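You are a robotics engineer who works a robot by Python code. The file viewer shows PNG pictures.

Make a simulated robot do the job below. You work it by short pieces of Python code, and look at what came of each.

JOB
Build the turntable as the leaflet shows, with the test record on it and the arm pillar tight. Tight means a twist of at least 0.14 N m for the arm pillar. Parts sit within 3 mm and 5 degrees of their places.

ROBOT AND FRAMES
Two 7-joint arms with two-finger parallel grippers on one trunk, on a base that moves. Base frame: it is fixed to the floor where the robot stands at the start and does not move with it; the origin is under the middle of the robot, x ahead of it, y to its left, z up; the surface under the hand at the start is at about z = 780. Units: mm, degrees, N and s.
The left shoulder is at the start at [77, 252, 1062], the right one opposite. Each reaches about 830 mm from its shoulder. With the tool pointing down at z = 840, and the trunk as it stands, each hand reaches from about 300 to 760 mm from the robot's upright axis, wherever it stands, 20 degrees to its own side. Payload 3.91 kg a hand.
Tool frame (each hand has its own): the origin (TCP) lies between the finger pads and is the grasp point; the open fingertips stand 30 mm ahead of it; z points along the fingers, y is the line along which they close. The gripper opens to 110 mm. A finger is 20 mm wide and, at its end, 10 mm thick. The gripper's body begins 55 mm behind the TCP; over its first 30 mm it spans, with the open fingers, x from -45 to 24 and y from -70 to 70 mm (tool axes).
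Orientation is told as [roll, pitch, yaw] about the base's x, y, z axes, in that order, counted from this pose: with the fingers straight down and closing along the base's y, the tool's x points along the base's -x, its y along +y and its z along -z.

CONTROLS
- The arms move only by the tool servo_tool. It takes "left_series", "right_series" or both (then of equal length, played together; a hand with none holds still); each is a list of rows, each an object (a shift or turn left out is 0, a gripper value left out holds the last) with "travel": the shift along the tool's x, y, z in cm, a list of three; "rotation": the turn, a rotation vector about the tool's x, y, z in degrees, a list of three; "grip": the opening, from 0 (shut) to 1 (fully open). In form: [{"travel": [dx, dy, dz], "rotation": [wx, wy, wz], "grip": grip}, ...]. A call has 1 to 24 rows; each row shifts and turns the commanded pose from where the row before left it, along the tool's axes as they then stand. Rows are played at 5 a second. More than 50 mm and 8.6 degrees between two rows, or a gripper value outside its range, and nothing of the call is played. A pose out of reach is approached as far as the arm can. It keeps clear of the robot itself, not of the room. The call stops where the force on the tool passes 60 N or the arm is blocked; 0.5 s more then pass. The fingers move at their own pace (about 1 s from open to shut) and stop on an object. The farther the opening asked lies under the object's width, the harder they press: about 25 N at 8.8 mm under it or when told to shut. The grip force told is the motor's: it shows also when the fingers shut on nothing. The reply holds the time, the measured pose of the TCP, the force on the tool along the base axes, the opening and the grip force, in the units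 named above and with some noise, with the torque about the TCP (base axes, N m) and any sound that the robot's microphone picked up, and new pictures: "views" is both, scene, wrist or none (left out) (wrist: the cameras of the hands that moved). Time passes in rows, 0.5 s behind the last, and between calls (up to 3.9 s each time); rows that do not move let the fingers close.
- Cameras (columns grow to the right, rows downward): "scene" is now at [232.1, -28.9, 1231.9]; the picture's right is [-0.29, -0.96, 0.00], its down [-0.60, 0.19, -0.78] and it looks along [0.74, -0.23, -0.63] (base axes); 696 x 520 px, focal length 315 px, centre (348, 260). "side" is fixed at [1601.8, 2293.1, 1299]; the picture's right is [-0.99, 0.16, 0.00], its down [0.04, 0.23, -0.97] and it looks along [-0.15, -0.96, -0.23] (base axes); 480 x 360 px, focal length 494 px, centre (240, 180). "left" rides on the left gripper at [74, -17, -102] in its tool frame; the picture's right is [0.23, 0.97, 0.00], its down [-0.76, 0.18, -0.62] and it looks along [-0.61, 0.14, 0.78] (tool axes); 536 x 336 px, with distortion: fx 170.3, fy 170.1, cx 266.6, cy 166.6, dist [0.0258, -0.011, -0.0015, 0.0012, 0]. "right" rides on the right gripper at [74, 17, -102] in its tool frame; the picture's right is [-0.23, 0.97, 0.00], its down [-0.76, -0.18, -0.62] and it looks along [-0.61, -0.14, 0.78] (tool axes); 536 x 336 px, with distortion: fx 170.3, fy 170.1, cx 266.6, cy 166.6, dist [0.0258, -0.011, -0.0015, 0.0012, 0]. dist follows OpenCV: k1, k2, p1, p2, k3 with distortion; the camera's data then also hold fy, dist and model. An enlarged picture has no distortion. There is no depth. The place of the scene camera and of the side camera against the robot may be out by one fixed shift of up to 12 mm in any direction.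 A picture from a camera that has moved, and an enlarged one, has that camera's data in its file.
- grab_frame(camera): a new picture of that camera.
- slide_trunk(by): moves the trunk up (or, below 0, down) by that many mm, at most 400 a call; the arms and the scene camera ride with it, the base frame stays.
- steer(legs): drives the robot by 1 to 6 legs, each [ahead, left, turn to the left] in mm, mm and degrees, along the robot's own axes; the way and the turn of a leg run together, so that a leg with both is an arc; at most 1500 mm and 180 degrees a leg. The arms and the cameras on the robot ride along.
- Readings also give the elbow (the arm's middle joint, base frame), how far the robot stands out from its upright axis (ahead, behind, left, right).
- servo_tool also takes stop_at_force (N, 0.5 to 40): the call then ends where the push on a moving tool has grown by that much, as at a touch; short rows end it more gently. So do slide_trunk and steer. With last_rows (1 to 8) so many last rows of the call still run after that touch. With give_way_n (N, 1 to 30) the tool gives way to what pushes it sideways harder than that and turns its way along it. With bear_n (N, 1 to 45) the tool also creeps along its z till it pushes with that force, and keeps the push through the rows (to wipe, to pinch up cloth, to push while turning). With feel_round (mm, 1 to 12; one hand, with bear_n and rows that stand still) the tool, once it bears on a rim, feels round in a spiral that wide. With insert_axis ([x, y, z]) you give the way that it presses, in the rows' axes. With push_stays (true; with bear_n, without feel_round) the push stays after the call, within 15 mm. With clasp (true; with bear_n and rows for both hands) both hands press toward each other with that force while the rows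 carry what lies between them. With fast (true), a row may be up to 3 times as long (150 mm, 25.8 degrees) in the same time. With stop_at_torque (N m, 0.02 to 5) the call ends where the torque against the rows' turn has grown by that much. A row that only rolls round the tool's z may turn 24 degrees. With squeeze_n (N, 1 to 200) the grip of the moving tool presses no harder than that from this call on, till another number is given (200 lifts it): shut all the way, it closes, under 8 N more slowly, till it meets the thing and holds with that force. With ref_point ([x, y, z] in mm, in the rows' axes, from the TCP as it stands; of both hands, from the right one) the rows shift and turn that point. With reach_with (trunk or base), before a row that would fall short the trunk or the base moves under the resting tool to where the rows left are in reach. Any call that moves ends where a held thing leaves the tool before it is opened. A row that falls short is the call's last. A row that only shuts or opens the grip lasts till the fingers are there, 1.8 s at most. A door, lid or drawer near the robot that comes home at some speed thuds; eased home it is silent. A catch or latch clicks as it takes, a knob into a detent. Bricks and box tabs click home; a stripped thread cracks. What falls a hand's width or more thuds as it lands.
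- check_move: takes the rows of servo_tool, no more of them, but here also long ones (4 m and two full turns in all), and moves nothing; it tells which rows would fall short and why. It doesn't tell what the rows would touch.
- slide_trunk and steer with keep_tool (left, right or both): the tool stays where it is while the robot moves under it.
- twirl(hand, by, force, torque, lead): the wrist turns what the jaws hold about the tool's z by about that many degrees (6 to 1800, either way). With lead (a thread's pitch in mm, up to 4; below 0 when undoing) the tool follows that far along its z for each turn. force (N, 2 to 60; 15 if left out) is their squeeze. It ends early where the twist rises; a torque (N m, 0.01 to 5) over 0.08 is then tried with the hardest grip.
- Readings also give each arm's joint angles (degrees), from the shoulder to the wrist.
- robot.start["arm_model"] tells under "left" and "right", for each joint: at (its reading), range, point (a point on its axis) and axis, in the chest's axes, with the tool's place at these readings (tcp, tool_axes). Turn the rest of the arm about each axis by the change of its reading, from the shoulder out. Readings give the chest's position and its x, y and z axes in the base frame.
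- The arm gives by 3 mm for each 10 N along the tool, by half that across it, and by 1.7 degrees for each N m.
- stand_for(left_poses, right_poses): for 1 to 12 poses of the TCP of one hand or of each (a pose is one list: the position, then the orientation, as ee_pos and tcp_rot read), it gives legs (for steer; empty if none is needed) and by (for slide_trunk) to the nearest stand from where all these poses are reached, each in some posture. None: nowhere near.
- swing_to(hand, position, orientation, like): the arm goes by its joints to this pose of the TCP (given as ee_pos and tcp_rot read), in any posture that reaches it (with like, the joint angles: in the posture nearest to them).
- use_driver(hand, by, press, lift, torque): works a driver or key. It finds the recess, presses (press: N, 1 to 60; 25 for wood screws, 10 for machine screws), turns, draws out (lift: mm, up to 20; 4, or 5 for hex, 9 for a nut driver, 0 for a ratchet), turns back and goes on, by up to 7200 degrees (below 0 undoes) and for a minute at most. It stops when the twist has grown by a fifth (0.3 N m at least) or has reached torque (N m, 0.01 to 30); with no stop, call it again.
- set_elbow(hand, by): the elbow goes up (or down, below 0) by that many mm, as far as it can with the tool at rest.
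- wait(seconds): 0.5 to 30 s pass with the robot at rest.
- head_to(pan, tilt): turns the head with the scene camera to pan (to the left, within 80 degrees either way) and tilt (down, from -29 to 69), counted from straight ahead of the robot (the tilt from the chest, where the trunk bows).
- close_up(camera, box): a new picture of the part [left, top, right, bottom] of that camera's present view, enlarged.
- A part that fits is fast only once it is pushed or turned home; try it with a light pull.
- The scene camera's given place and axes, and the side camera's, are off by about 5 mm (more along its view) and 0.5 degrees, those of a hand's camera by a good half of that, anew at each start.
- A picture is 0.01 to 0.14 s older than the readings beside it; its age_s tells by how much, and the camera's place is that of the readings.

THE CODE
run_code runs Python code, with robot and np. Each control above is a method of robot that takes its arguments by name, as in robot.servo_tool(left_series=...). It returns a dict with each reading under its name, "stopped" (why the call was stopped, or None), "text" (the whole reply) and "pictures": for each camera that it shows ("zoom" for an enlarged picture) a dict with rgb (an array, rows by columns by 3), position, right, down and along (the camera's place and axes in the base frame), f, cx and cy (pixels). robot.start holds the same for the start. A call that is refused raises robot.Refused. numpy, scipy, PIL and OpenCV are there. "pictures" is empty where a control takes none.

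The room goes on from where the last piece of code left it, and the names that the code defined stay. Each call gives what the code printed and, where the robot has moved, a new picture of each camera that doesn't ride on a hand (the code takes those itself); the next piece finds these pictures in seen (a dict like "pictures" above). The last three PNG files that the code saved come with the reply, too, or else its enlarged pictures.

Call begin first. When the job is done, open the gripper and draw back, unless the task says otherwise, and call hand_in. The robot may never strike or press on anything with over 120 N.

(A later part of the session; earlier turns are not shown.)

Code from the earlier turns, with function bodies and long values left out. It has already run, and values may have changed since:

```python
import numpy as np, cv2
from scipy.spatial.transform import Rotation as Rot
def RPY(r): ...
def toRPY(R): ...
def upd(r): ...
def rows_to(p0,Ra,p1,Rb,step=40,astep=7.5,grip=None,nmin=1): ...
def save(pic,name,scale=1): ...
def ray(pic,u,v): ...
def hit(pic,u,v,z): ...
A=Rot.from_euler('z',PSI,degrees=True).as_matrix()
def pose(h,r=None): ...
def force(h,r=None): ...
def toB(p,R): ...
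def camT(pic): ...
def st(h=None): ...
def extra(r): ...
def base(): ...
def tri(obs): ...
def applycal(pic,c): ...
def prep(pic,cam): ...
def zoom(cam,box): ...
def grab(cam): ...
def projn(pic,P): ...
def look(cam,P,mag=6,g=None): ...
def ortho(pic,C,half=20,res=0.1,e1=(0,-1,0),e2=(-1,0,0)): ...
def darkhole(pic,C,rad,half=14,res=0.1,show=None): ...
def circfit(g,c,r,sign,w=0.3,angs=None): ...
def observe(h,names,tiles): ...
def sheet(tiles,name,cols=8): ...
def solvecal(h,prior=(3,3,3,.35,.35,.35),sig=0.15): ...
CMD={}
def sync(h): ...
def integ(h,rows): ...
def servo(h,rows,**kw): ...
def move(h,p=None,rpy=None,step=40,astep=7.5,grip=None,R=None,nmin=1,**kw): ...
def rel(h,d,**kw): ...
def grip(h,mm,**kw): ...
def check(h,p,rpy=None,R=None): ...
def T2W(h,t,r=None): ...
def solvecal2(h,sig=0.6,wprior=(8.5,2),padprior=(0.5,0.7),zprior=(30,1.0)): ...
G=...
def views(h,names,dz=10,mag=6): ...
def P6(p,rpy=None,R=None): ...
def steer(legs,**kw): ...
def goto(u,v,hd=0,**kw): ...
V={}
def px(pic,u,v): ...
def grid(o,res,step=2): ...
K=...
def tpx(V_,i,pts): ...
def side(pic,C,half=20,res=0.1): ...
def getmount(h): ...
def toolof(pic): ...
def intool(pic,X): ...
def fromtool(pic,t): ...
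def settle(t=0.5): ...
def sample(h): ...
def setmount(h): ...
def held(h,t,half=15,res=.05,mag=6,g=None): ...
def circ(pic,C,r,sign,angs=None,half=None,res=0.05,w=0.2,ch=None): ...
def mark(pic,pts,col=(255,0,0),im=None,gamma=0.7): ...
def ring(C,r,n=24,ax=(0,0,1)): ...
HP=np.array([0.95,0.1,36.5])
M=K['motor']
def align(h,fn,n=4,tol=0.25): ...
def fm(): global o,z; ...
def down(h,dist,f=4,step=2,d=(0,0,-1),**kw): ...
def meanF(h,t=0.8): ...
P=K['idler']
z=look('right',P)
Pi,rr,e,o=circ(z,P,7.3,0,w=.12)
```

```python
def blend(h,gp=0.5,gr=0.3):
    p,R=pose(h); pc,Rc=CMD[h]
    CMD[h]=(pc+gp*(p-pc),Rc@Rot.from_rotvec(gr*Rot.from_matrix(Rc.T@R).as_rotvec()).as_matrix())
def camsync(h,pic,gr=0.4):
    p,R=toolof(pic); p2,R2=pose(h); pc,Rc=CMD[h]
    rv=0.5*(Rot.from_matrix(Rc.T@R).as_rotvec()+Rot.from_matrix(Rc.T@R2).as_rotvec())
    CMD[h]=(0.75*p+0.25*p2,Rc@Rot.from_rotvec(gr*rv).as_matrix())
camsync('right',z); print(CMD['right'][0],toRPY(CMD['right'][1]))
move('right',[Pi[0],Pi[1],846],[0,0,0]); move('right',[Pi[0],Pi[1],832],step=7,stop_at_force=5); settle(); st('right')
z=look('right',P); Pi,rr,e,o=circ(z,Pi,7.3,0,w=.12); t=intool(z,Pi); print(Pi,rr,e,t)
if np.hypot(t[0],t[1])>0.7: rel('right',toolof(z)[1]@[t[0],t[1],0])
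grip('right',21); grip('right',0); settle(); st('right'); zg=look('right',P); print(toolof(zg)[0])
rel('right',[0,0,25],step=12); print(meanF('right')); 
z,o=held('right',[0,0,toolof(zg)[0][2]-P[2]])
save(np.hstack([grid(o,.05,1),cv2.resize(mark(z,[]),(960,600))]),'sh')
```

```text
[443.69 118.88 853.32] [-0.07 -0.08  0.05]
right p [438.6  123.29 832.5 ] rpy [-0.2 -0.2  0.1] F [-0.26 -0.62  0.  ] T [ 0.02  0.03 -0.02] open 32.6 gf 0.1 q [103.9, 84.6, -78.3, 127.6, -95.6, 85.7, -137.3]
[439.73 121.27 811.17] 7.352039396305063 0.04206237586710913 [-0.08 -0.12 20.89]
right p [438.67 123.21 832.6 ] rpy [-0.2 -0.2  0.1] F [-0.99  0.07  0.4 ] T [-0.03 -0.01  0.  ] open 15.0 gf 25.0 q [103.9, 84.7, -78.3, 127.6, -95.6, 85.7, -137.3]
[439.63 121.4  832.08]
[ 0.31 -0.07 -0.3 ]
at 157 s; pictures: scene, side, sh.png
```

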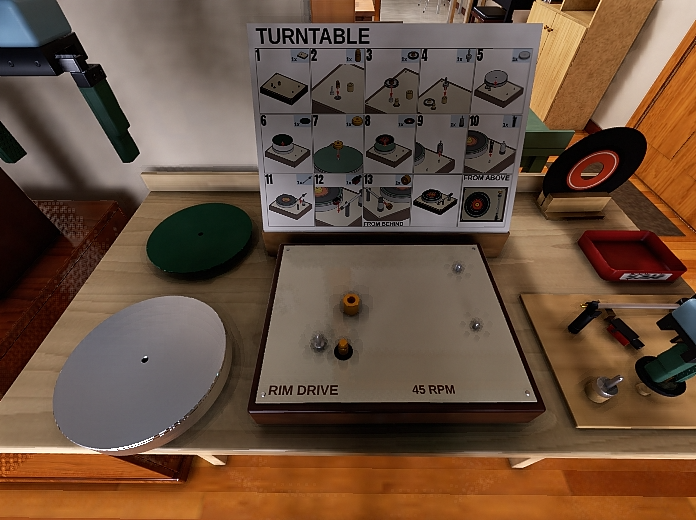

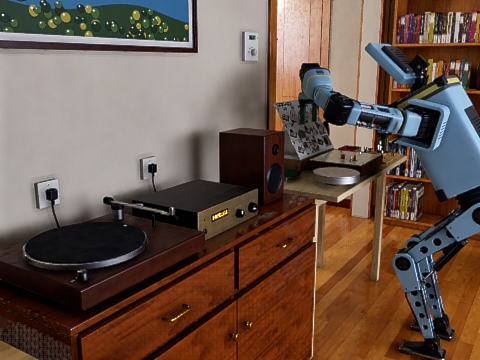

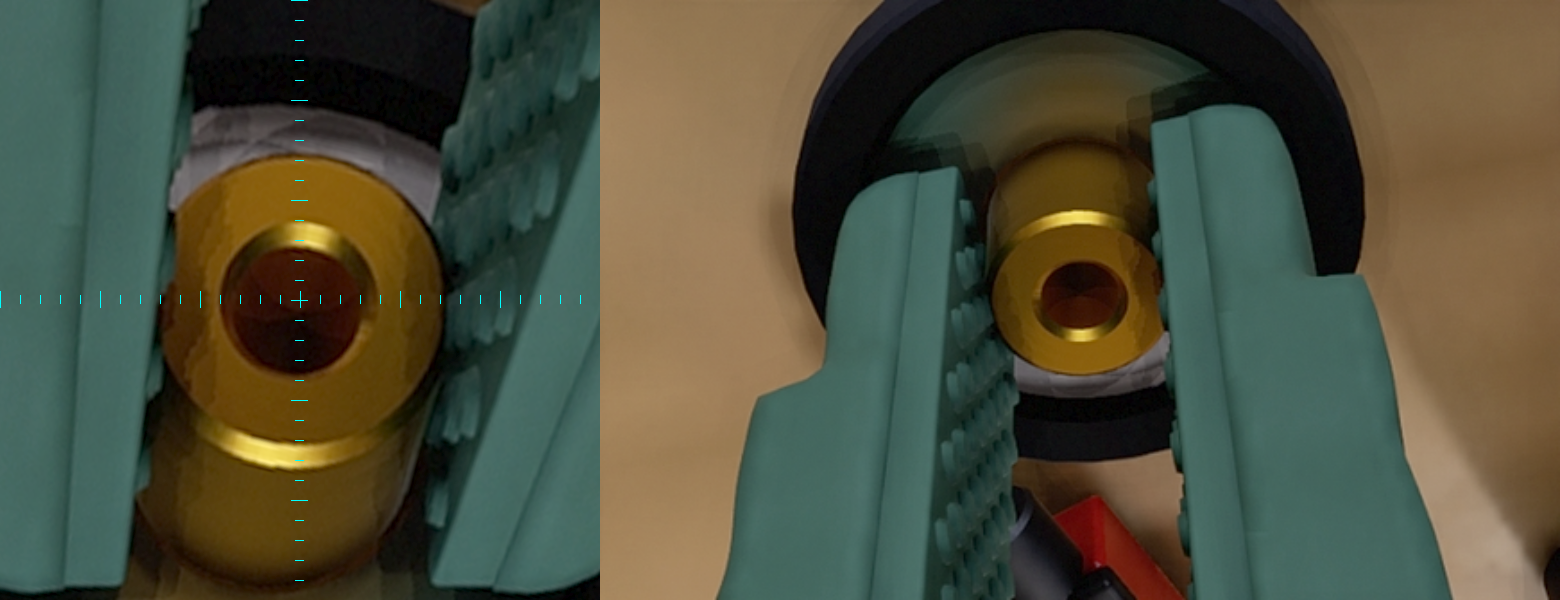

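```python
HP=np.array([0.0,0.0,42.]); OFF=K['idlerpost']-K['disc']; OFF[2]=0
move('right',[440,122,940]); T=K['idlerpost']
move('right',[T[0],T[1],940],[0,0,65]); settle(); g=grab('right'); camsync('right',g)
move('right',[T[0],T[1],914],[0,0,65],step=10); settle(); st('right')
def fi():
    global z,o
    z=look('right',K['disc']+[0,0,5]); Pd,rr,e,o=circ(z,K['disc'],12,+1,angs=np.arange(-50,110,3)); d=Pd+OFF-fromtool(z,HP); d[2]=0; print(Pd,rr,e); return d
print(fi())
save(np.hstack([cv2.resize(o,(600,600)),cv2.resize(mark(z,[]),(960,600))]),'sh')
```

```text
!! cmd-meas [ 2.55 -5.06 -0.5 ] 0.29988352056498446
right p [473.98 551.15 913.2 ] rpy [ 0.   0.  64.9] F [ 1.24 -0.51 -0.6 ] T [ 0.    0.01 -0.01] open 15.0 gf 25.5 q [122.8, 8.7, -83.7, 103.1, -87.9, 96.0, -150.6]
[465.62 519.75 839.  ] 11.921922133662312 0.004031857038320652
[-1.73 -0.5   0.  ]
at 162 s; pictures: scene, side, sh.png
```

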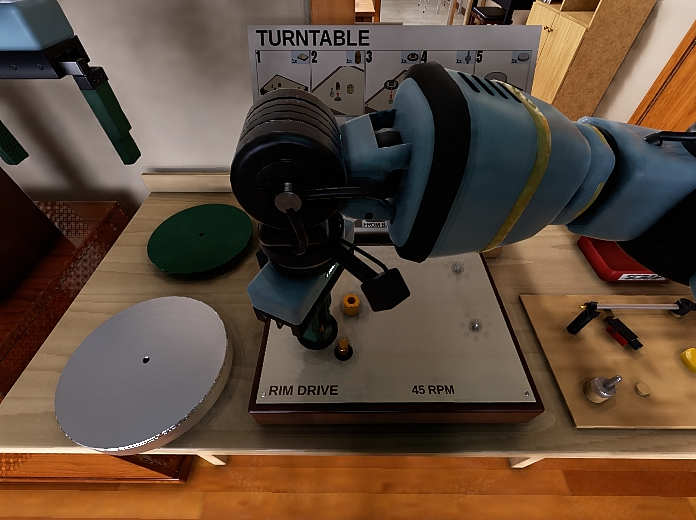

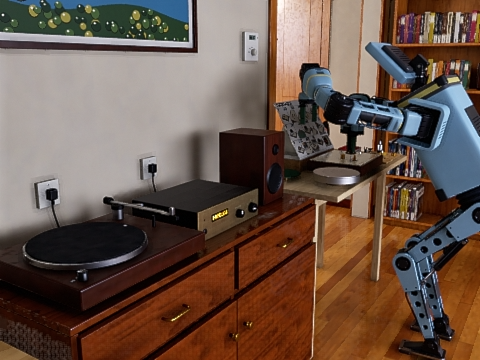

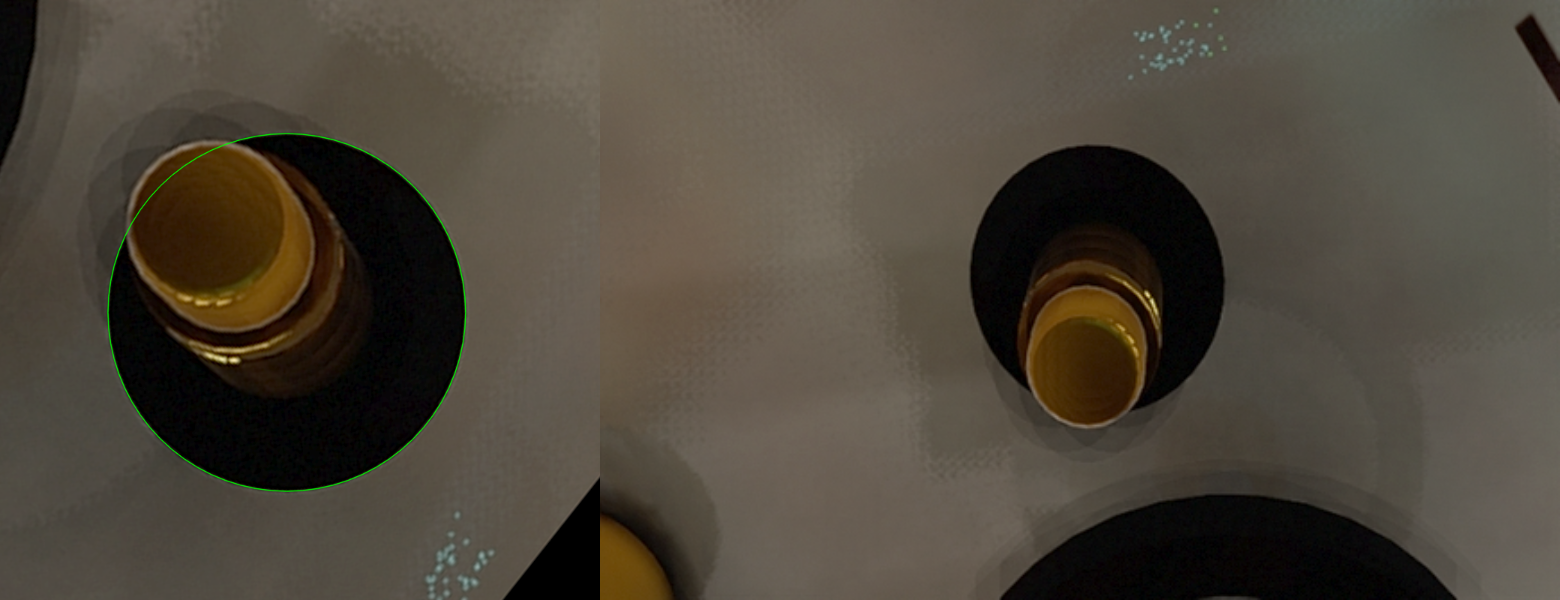

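```python
align('right',fi)
down('right',30,6,step=1.5); print(meanF('right'))
z=look('right',T); print(toolof(z)[0]); save(mark(z,[]),'sh',2)
```

```text
[465.58 519.75 839.  ] 11.923721841019853 0.005192938836484729
  err [-1.77 -0.51  0.  ]
[464.96 519.32 839.  ] 11.944343535505546 0.0045749876138778236
  err [-0.07 -0.48  0.  ]
[464.96 519.33 839.  ] 11.94477580742129 0.0038189835322668844
  err [-0.09 -0.46  0.  ]
[464.97 519.32 839.  ] 11.949256419652745 0.0031082654131928678
  err [-0.08 -0.47  0.  ]
  >> stopped in row 20 (right hand): the force on the tool changed by as much as was asked; the commanded pose now lies on the row's line, as far along as the tool got
stopped: stopped in row 20 (right hand): the force on the tool changed by as much as was asked; the commanded pose now lies on the row's line, as far along as the tool got
right p [472.46 550.76 884.7 ] rpy [ 0.  -0.2 65. ] F [ 0.14 -0.01  0.4 ] T [0.01 0.02 0.  ] open 15.0 gf 25.0 q [120.4, 8.9, -85.9, 103.8, -90.9, 94.0, -150.4]
STOPPED: stopped in row 20 (right hand): the force on the tool changed by as much as was asked; the commanded pose now lies on the row's line, as far along as the tool got
[ 0.15 -0.02  0.04]
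[474.34 551.02 886.54]
at 172 s; pictures: scene, side, sh.png
```

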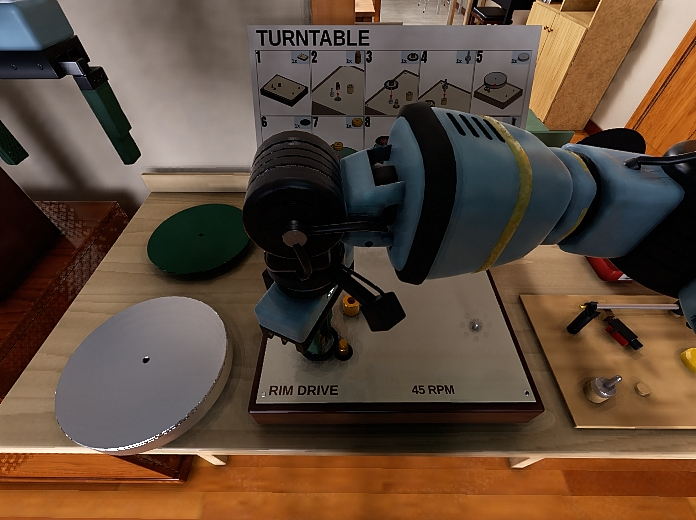

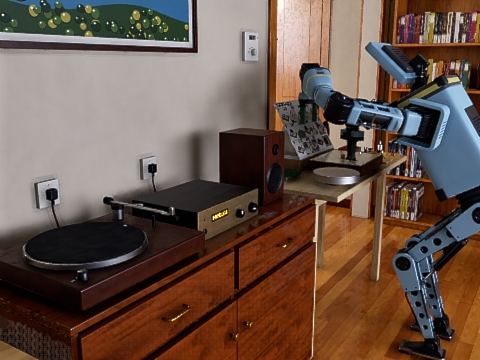

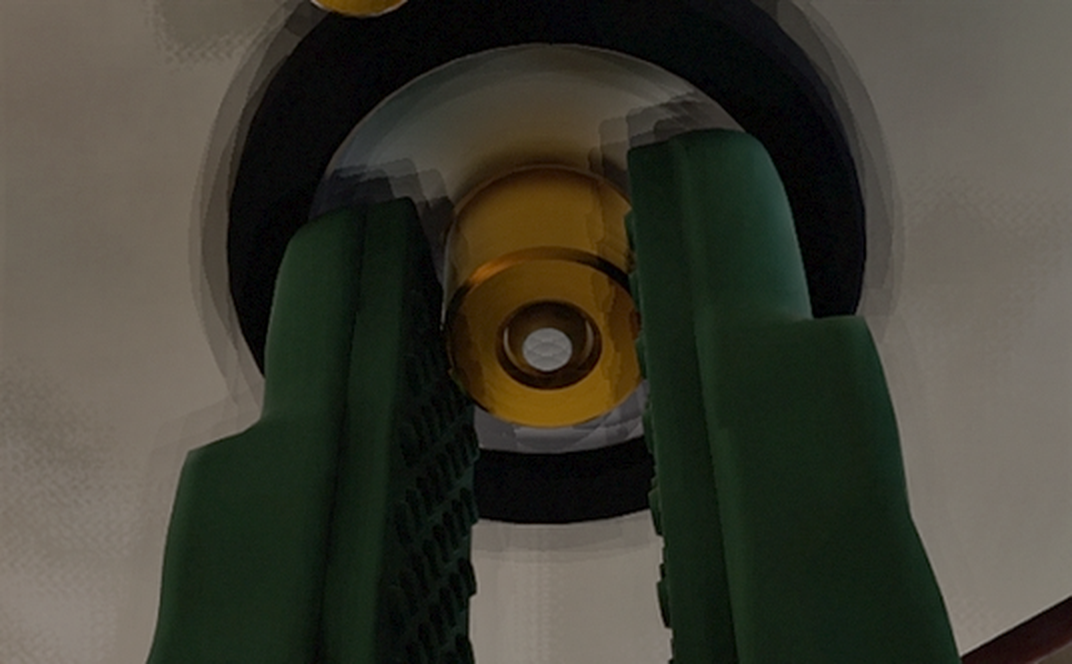

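```python
rel('right',[0,0,-3],step=1); print(meanF('right')); st('right')
rel('right',[0,0,3],step=2); print(meanF('right'))
grip('right',26); rel('right',[0,0,40],step=12); settle(); st('right')
z=look('right',T,mag=4); save(mark(z,[]),'sh2',2)
P=K['spindle']
move('right',[460,300,930],[0,0,0],grip=44/110); move('right',[P[0],P[1],890],[0,0,-45]); settle(); g=grab('right'); camsync('right',g)
move('right',[P[0],P[1],880],[0,0,-45]); settle()
z=look('right',P-[0,0,15]); C=np.array([P[0],P[1],814.4])
Pi,rr,e,o=circ(z,C,11.3,0,w=.15); print(Pi,rr,e,intool(z,Pi))
save(np.hstack([cv2.resize(o,(600,600)),cv2.resize(mark(z,[P]),(960,600))]),'sh')
```

```text
[-2.07  1.06  6.59]
right p [472.67 550.67 884.6 ] rpy [ 0.2 -0.3 65.1] F [-2.27  0.02  6.1 ] T [ 0.05  0.05 -0.01] open 15.0 gf 25.0 q [120.3, 9.0, -85.9, 103.7, -90.9, 93.9, -150.6]
[0.19 2.19 2.54]
right p [473.29 550.42 924.4 ] rpy [ 0.  -0.2 65.1] F [-0.28  0.02 -0.1 ] T [ 0.01 -0.01  0.01] open 25.5 gf 0.0 q [123.5, 8.5, -82.5, 103.2, -87.0, 96.9, -150.3]
  !! cmd-meas [ 0.44  1.61 -4.5 ] 0.1414213472624233
[431.58 190.44 814.4 ] 11.726343446285668 0.1494891949681211 [-0.39 -2.43 66.43]
at 183 s; pictures: scene, side, sh2.png, sh.png
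```

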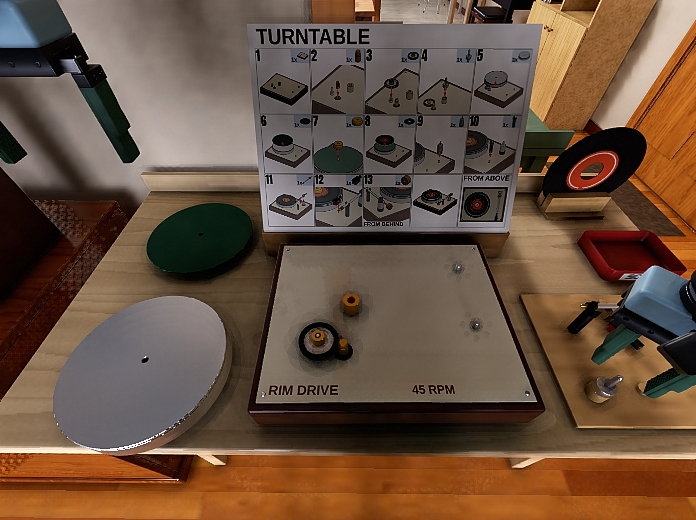

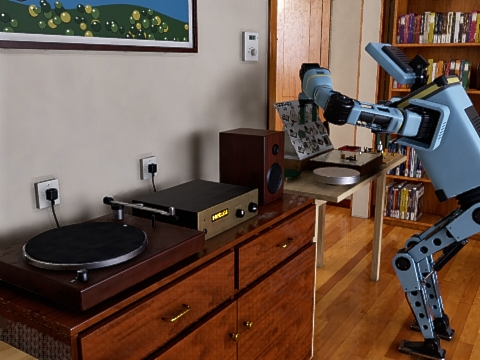

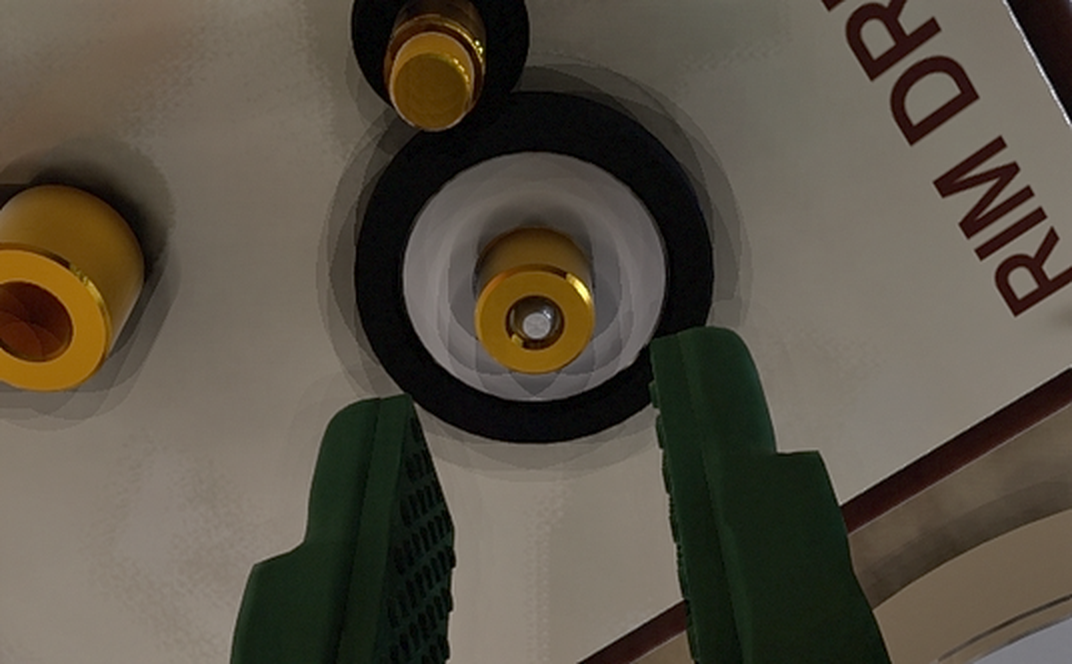

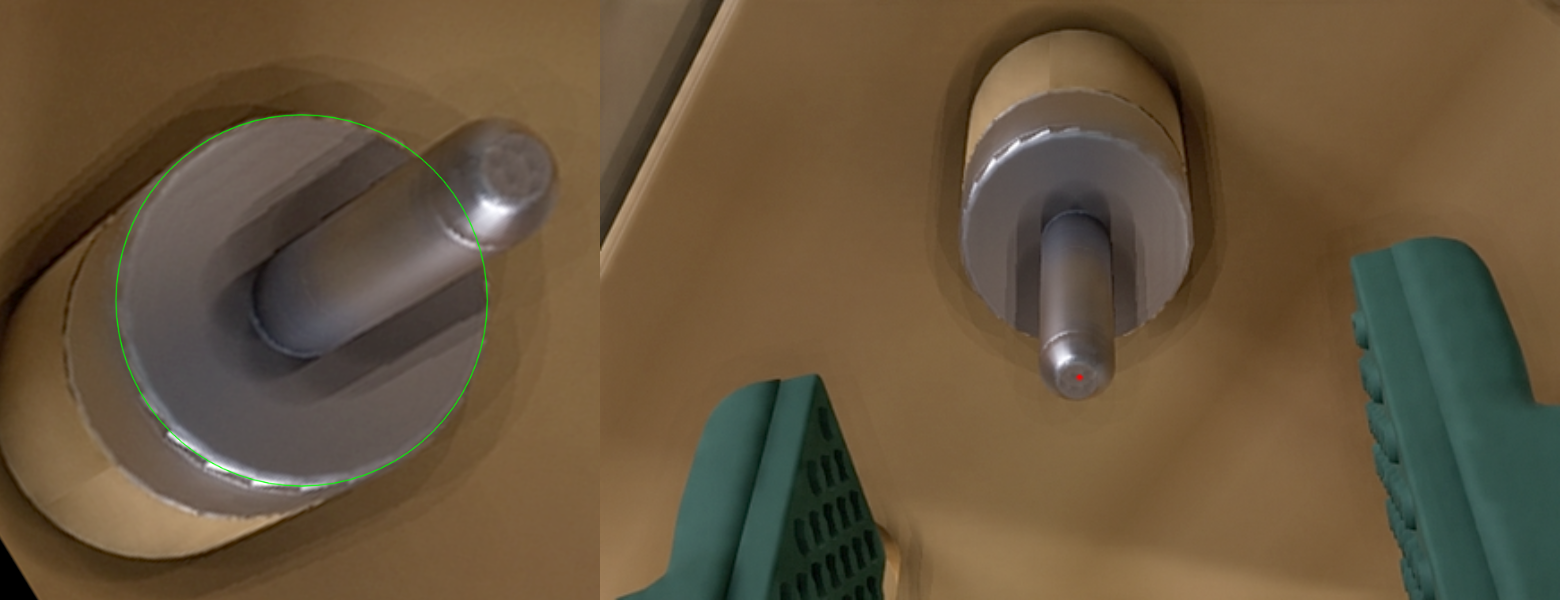

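```python
camsync('right',z); move('right',[Pi[0],Pi[1],876],[0,0,-45],grip=30/110); move('right',[Pi[0],Pi[1],848.5],step=7,stop_at_force=5); settle(); st('right')
z=look('right',P-[0,0,15]); Pi,rr,e,o=circ(z,Pi,11.5,0,w=.1); t=intool(z,Pi); print(Pi,rr,e,t)
if np.hypot(t[0],t[1])>0.5: rel('right',toolof(z)[1]@[t[0],t[1],0])
grip('right',13); grip('right',0); print(meanF('right')); st('right'); zg=look('right',P); print(toolof(zg)[0])
r=rel('right',[0,0,30],step=4,stop_at_force=8); print(meanF('right')); 
zt=toolof(zg)[0][2]-P[2]
z,o=held('right',[0,0,zt]); z2,o2=held('right',[0,0,zt+28.1])
save(np.hstack([grid(o,.05,1),grid(o2,.05,1)]),'sh'); save(mark(z2,[]),'sh2',2)
```

```text
right p [431.26 191.64 848.5 ] rpy [  0.    0.2 -45.1] F [ 0.63 -0.11 -0.2 ] T [ 0.01 -0.03  0.03] open 30.0 gf 0.0 q [116.2, 76.4, -87.8, 133.8, -93.5, 88.2, -77.6]
[430.84 188.92 814.4 ] 11.652743464475895 0.1585076055809445 [-0.06 -2.1  35.19]
[-0.09  0.01  0.35]
right p [431.32 189.44 851.1 ] rpy [ -0.    0.2 -45. ] F [-0.1  -1.41  0.5 ] T [0.   0.01 0.  ] open 5.6 gf 25.1 q [116.2, 76.9, -87.7, 134.0, -93.4, 88.4, -77.9]
[431.67 188.71 849.85]
[ 0.37 -0.06 -0.74]
at 191 s; pictures: scene, side, sh.png, sh2.png
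```

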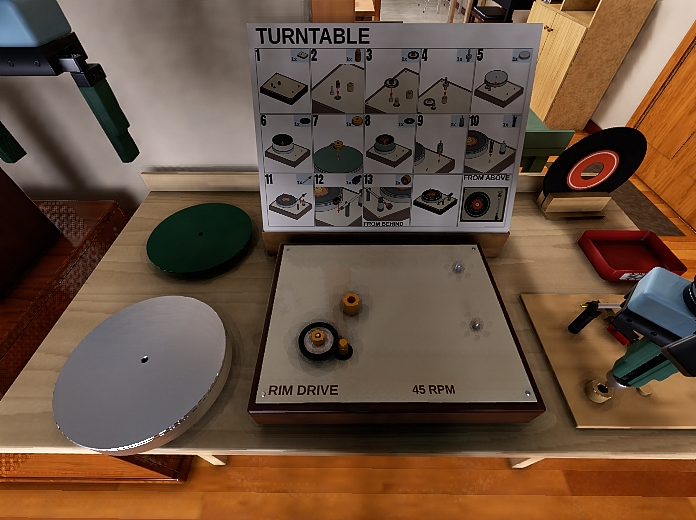

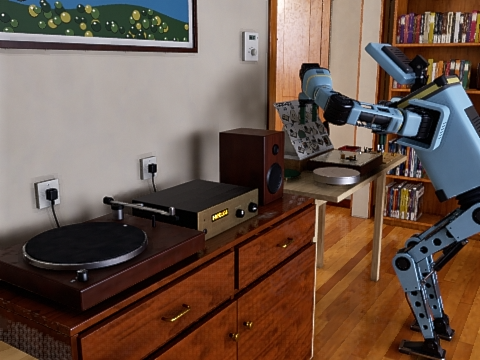

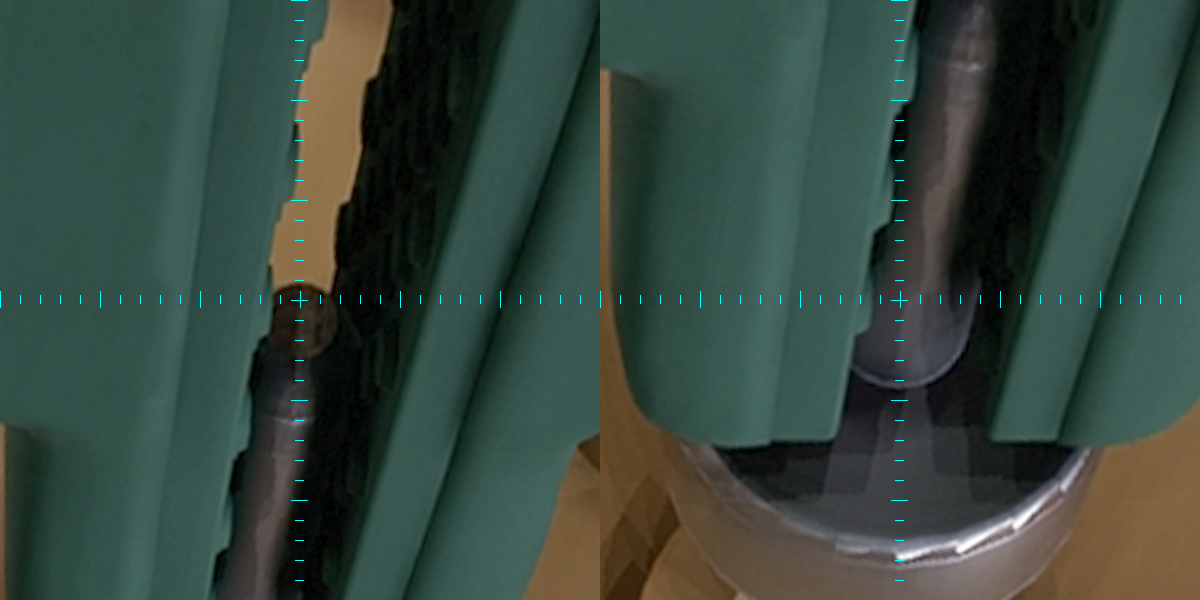

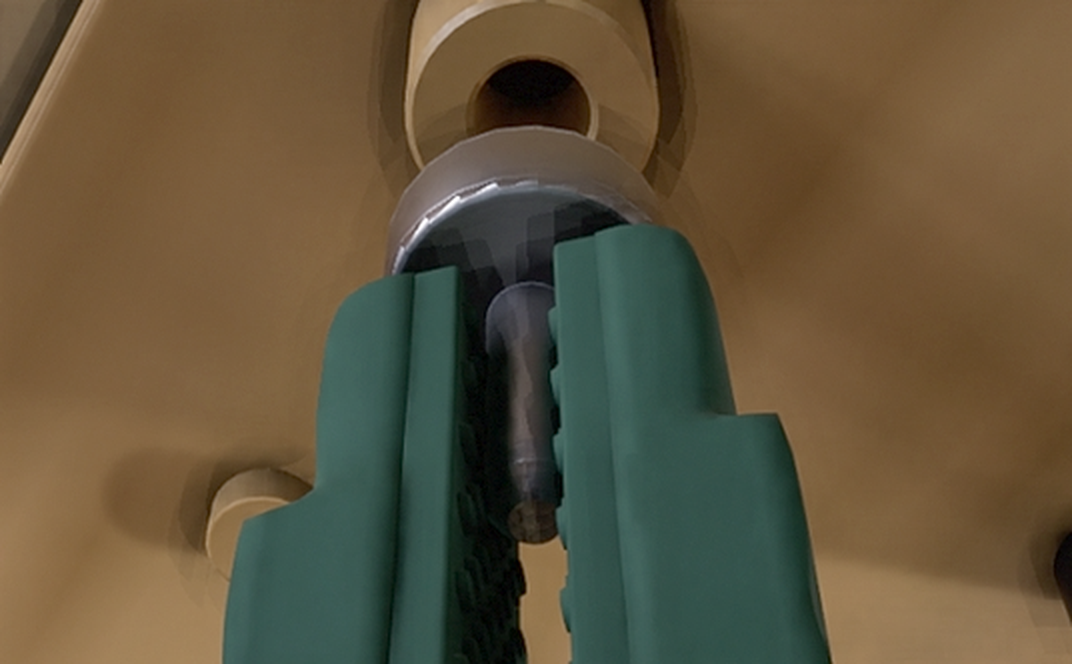

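```python
HP=np.array([0.85,-0.1,62.]); T=K['bearing']; OFF=T-K['disc']; OFF[2]=0
move('right',[440,195,950]); move('right',[T[0],T[1],950],[0,0,-45]); settle(); g=grab('right'); camsync('right',g)
move('right',[T[0],T[1],928],[0,0,-45],step=10); settle(); st('right')
def fi(angs=np.arange(150,330,3)):
    global z,o
    z=look('right',K['disc']+[0,0,5]); Pd,rr,e,o=circ(z,K['disc'],12,+1,angs=angs); d=Pd+OFF-fromtool(z,HP); d[2]=0; print(Pd,rr,e); return d
print(fi())
z2=look('right',T); Pb,rr,e,o2=circ(z2,T,10.2,0,angs=np.arange(70,220,3),w=.12); print(Pb,rr,Pb-fromtool(z2,HP))
save(np.hstack([cv2.resize(o,(500,500)),cv2.resize(o2,(500,500)),cv2.resize(mark(z2,[]),(800,500))]),'sh')
```

```text
right p [528.72 510.89 927.4 ] rpy [  0.    0.3 -45. ] F [-0.28  0.02 -0.5 ] T [-0.02 -0.01 -0.01] open 5.6 gf 25.1 q [125.7, 14.5, -84.8, 97.6, -85.7, 95.5, -51.6]
[466.8  518.33 839.  ] 11.358547733563583 0.3334830458519349
[ 1.51 -2.67  0.  ]
[529.68 508.16 860.43] 10.283431889050314 [ 1.01 -2.56 -4.35]
at 196 s; pictures: scene, side, sh.png
```

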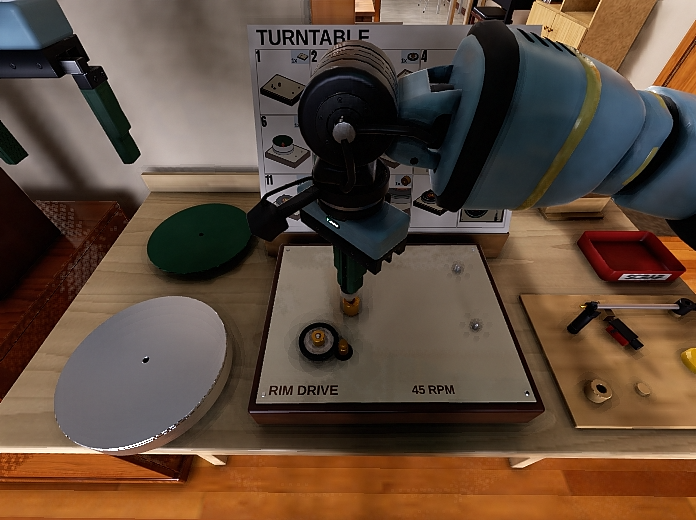

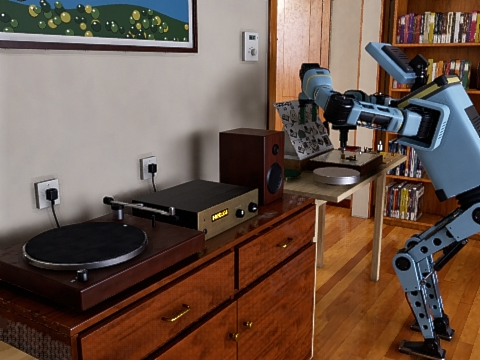

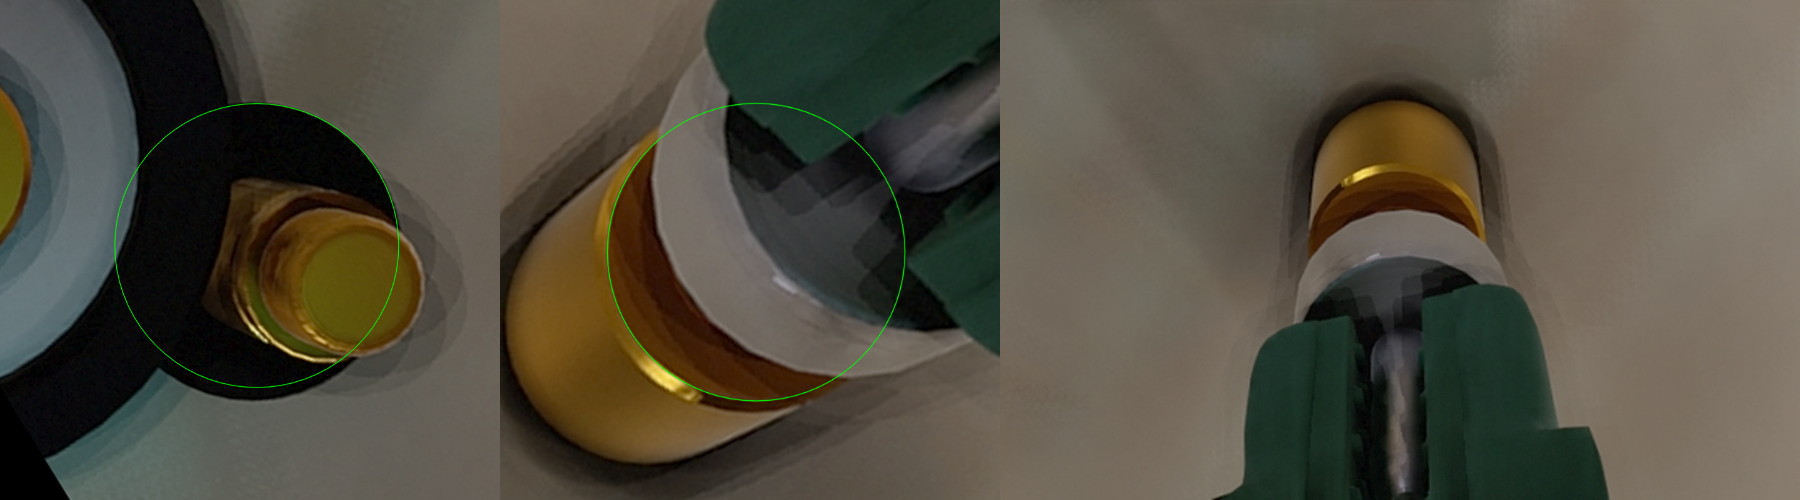

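```python
DA=np.r_[np.arange(268,335,2),np.arange(72,125,2)]
def fb():
    global z2
    d1=fi(DA); z2=look('right',T); Pb,rr,e,o2=circ(z2,T,10.2,0,angs=np.arange(70,220,3),w=.12); d2=Pb-fromtool(z2,HP); d2[2]=0; print(d1,d2,rr); return (d1+d2)/2
align('right',fb,n=3,tol=0.45)
down('right',26,6,step=1.5); print(meanF('right'))
z=look('right',T); print(toolof(z)[0]); save(mark(z,[]),'sh',2)
```

```text
[466.34 518.65 839.  ] 11.931531392870475 0.000914725463223931
[ 0.99 -2.34  0.  ] [ 0.98 -3.08  0.  ] 10.764330592626699
  err [ 0.98 -2.71  0.  ]
[466.02 520.06 839.  ] 11.92496369799797 0.004321478745816876
[-1.12 -0.27  0.  ] [-1.14 -1.05  0.  ] 10.814982621390726
  err [-1.13 -0.66  0.  ]
[466.37 519.45 839.  ] 11.902531632383267 0.006313077889969066
[-0.04  0.8   0.  ] [-0.19  0.65  0.  ] 10.234894746784157
  err [-0.12  0.73  0.  ]
  >> stopped in row 18 (right hand): the force on the tool changed by as much as was asked; the commanded pose now lies on the row's line, as far along as the tool got
stopped: stopped in row 18 (right hand): the force on the tool changed by as much as was asked; the commanded pose now lies on the row's line, as far along as the tool got
right p [528.88 508.11 906.3 ] rpy [ -0.    0.2 -45. ] F [-0.44 -0.25  0.8 ] T [ 0.03 -0.03  0.03] open 5.6 gf 25.3 q [123.7, 15.1, -86.1, 98.3, -87.8, 94.0, -51.7]
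STOPPED: stopped in row 18 (right hand): the force on the tool changed by as much as was asked; the commanded pose now lies on the row's line, as far along as the tool got
[ 0.32 -0.16  0.48]
[528.56 508.34 905.29]
at 204 s; pictures: scene, side, sh.png
```

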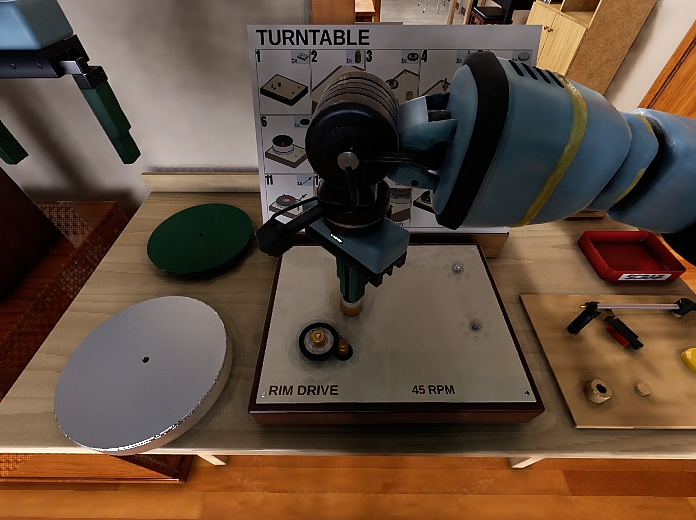

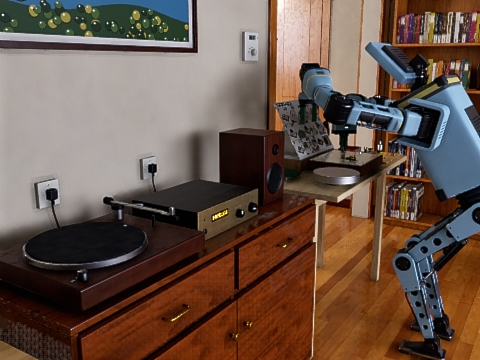

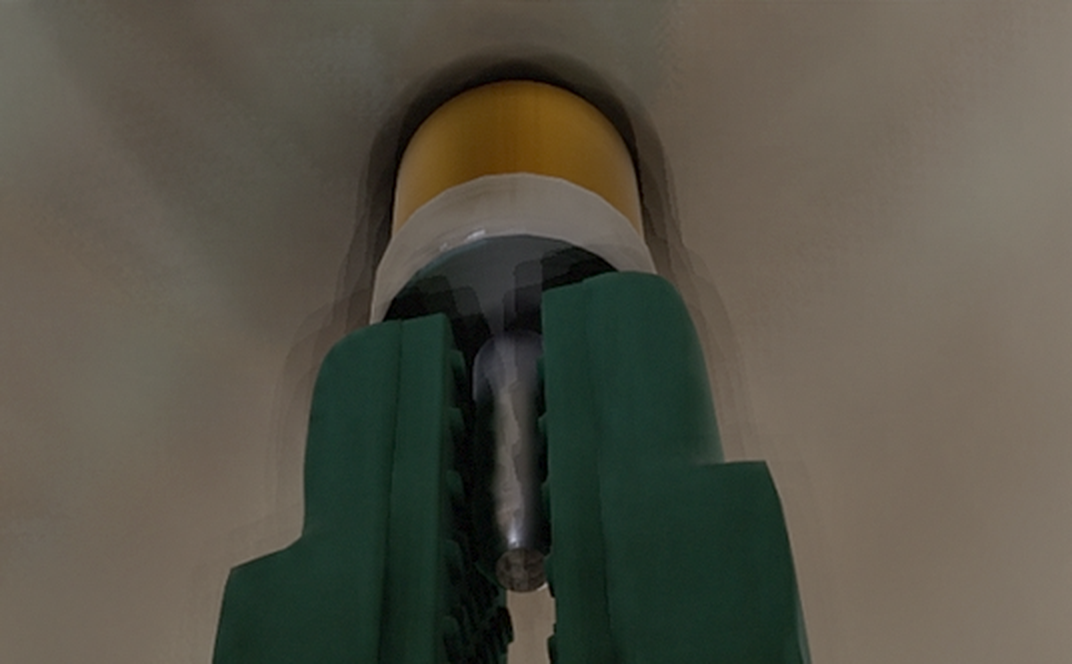

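```python
rel('right',[0,0,-3],step=1); print(meanF('right'))
rel('right',[0,0,3],step=2)
grip('right',22); rel('right',[0,0,45],step=12); settle()
G['sp']=np.array([529.8,508.6,875]); V['sp']=[]
tiles=views('right',['sp'])
move('right',[520,500,950],[0,0,45],grip=1); tiles+=views('right',['sp'])
move('right',[500,250,950],[0,0,0]); settle(); camsync('right',grab('right'))
upd(robot.head_to(pan=25,tilt=52)); g=grab('scene')
sheet(tiles,'sh',2)
zp=look('scene',[460,774,830],mag=2.6,g=g); save(zp,'z1',1.6)
zm=look('scene',[738,812,800],mag=4,g=g); save(zm,'z2',1.6)
```

```text
[ 0.23 -0.85  6.7 ]
at 216 s; pictures: scene, side, sh.png, z1.png, z2.png
```

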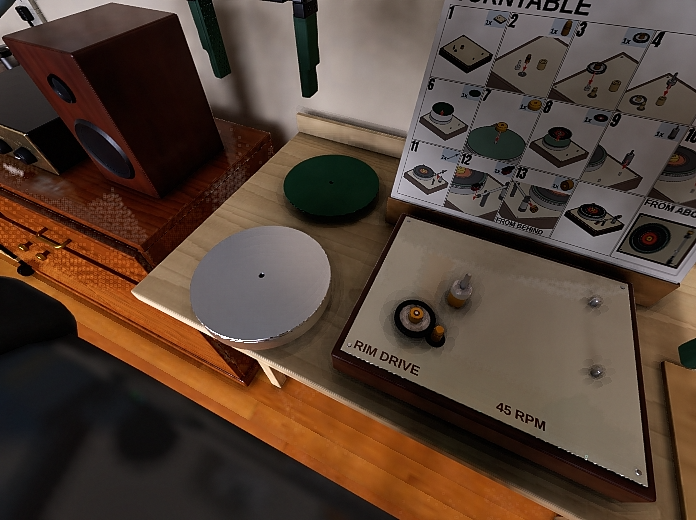

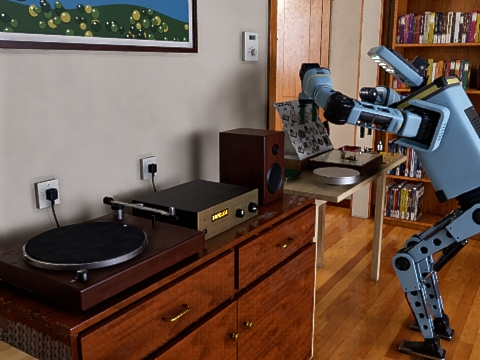

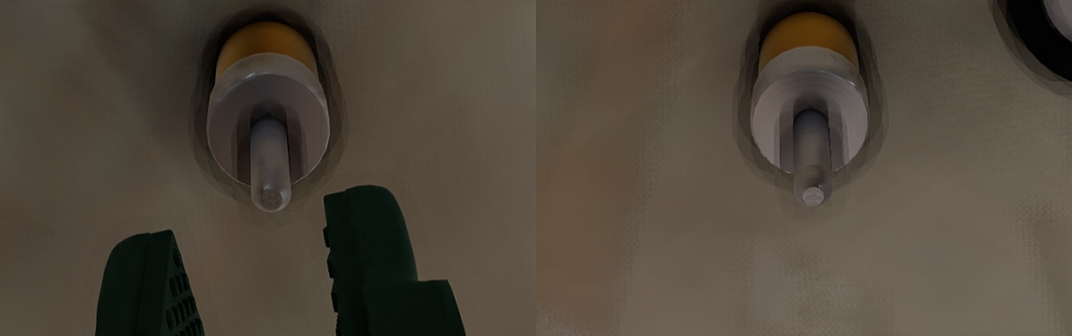

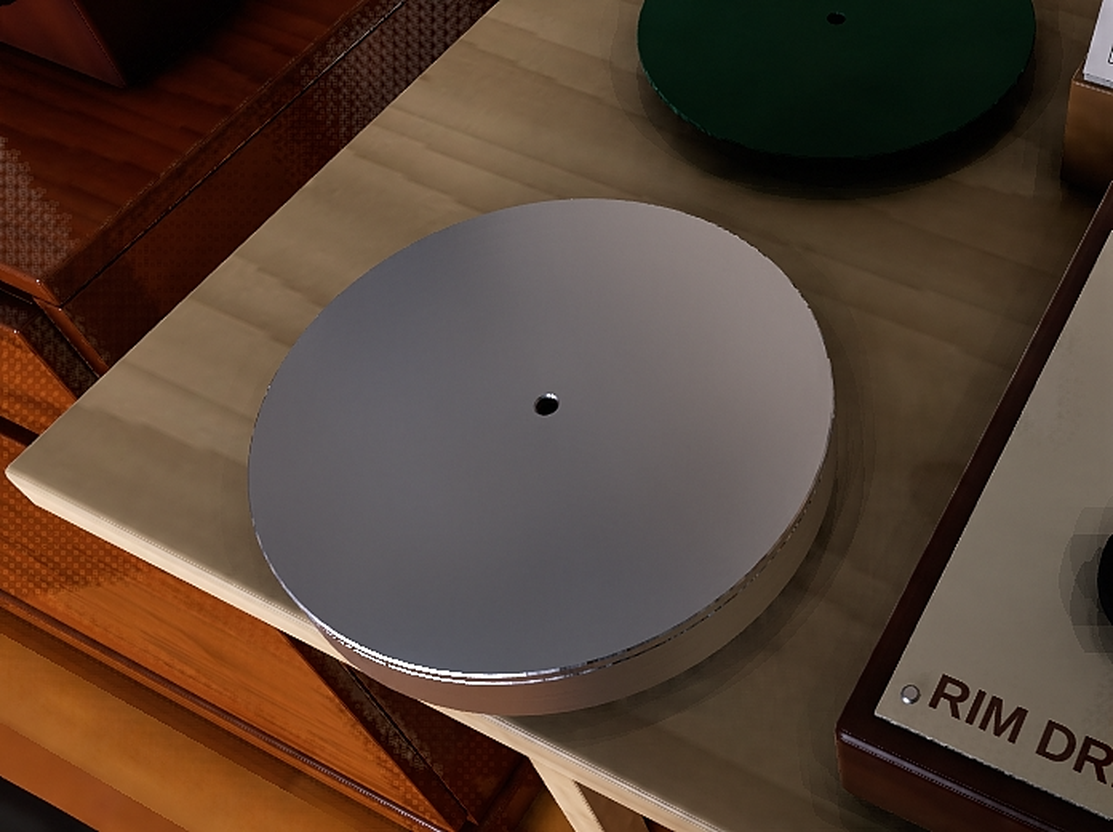

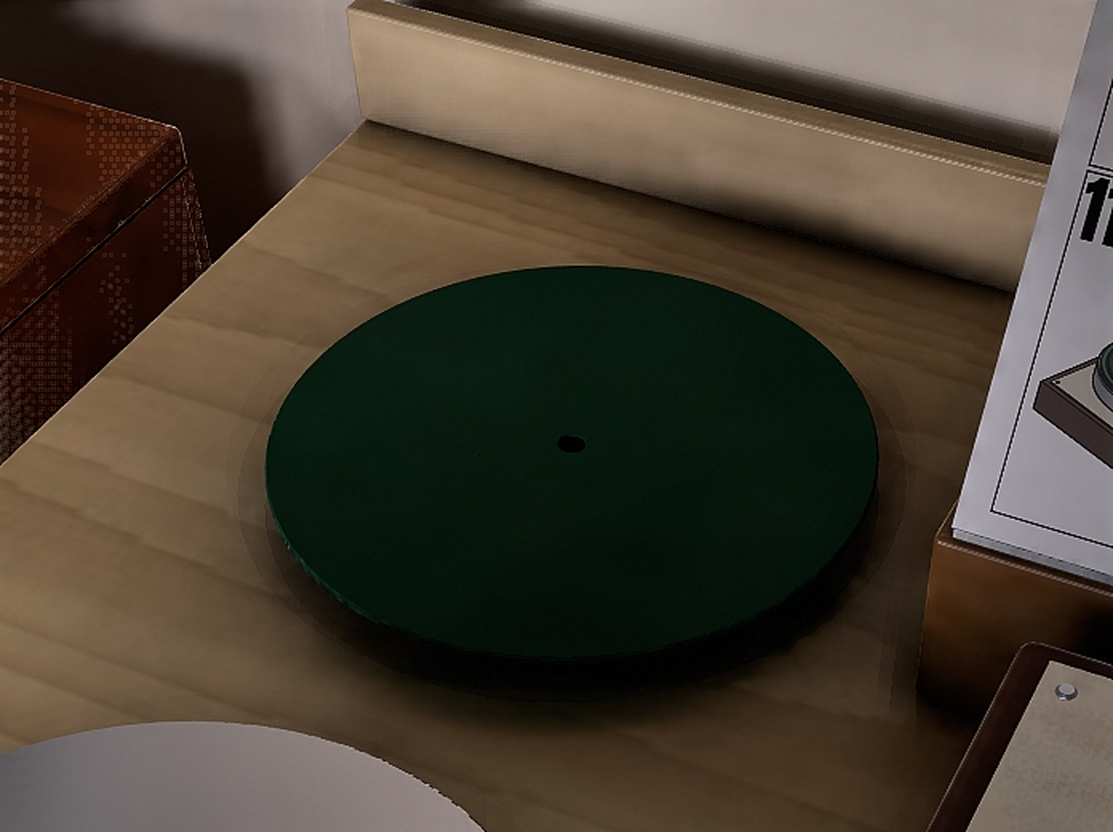

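```python
m=V['sp']; K['sptop'],e=tri([px(m[0],272,200),px(m[1],813-536,196)]); print(K['sptop'],e)
sync('left')
move('left',[480,780,980],[0,0,0]); st('left')
g=sample('left')
C=np.array([460,774,832.]); z=look('left',C,g=g); P,r_,e,o=darkhole(z,C,4,half=25); print(P,r_,e)
save(np.hstack([cv2.resize(o,(600,600)),cv2.resize(mark(z,[]),(960,600))]),'sh'); save(g,'g',2)
```

```text
[529.17 509.04 897.86] [0.53, 0.53]
left p [479.24 780.44 978.  ] rpy [-0.1  0.  -0. ] F [-1.35  0.95 -0.2 ] T [-0.01  0.    0.01] open 109.9 gf 0.0 q [136.9, 59.7, -86.2, 122.8, 105.0, -99.5, 64.7]
[456.98 771.31 832.  ] 4.088913781884235 0.13033402033928745
at 218 s; pictures: scene, side, sh.png, g.png
```

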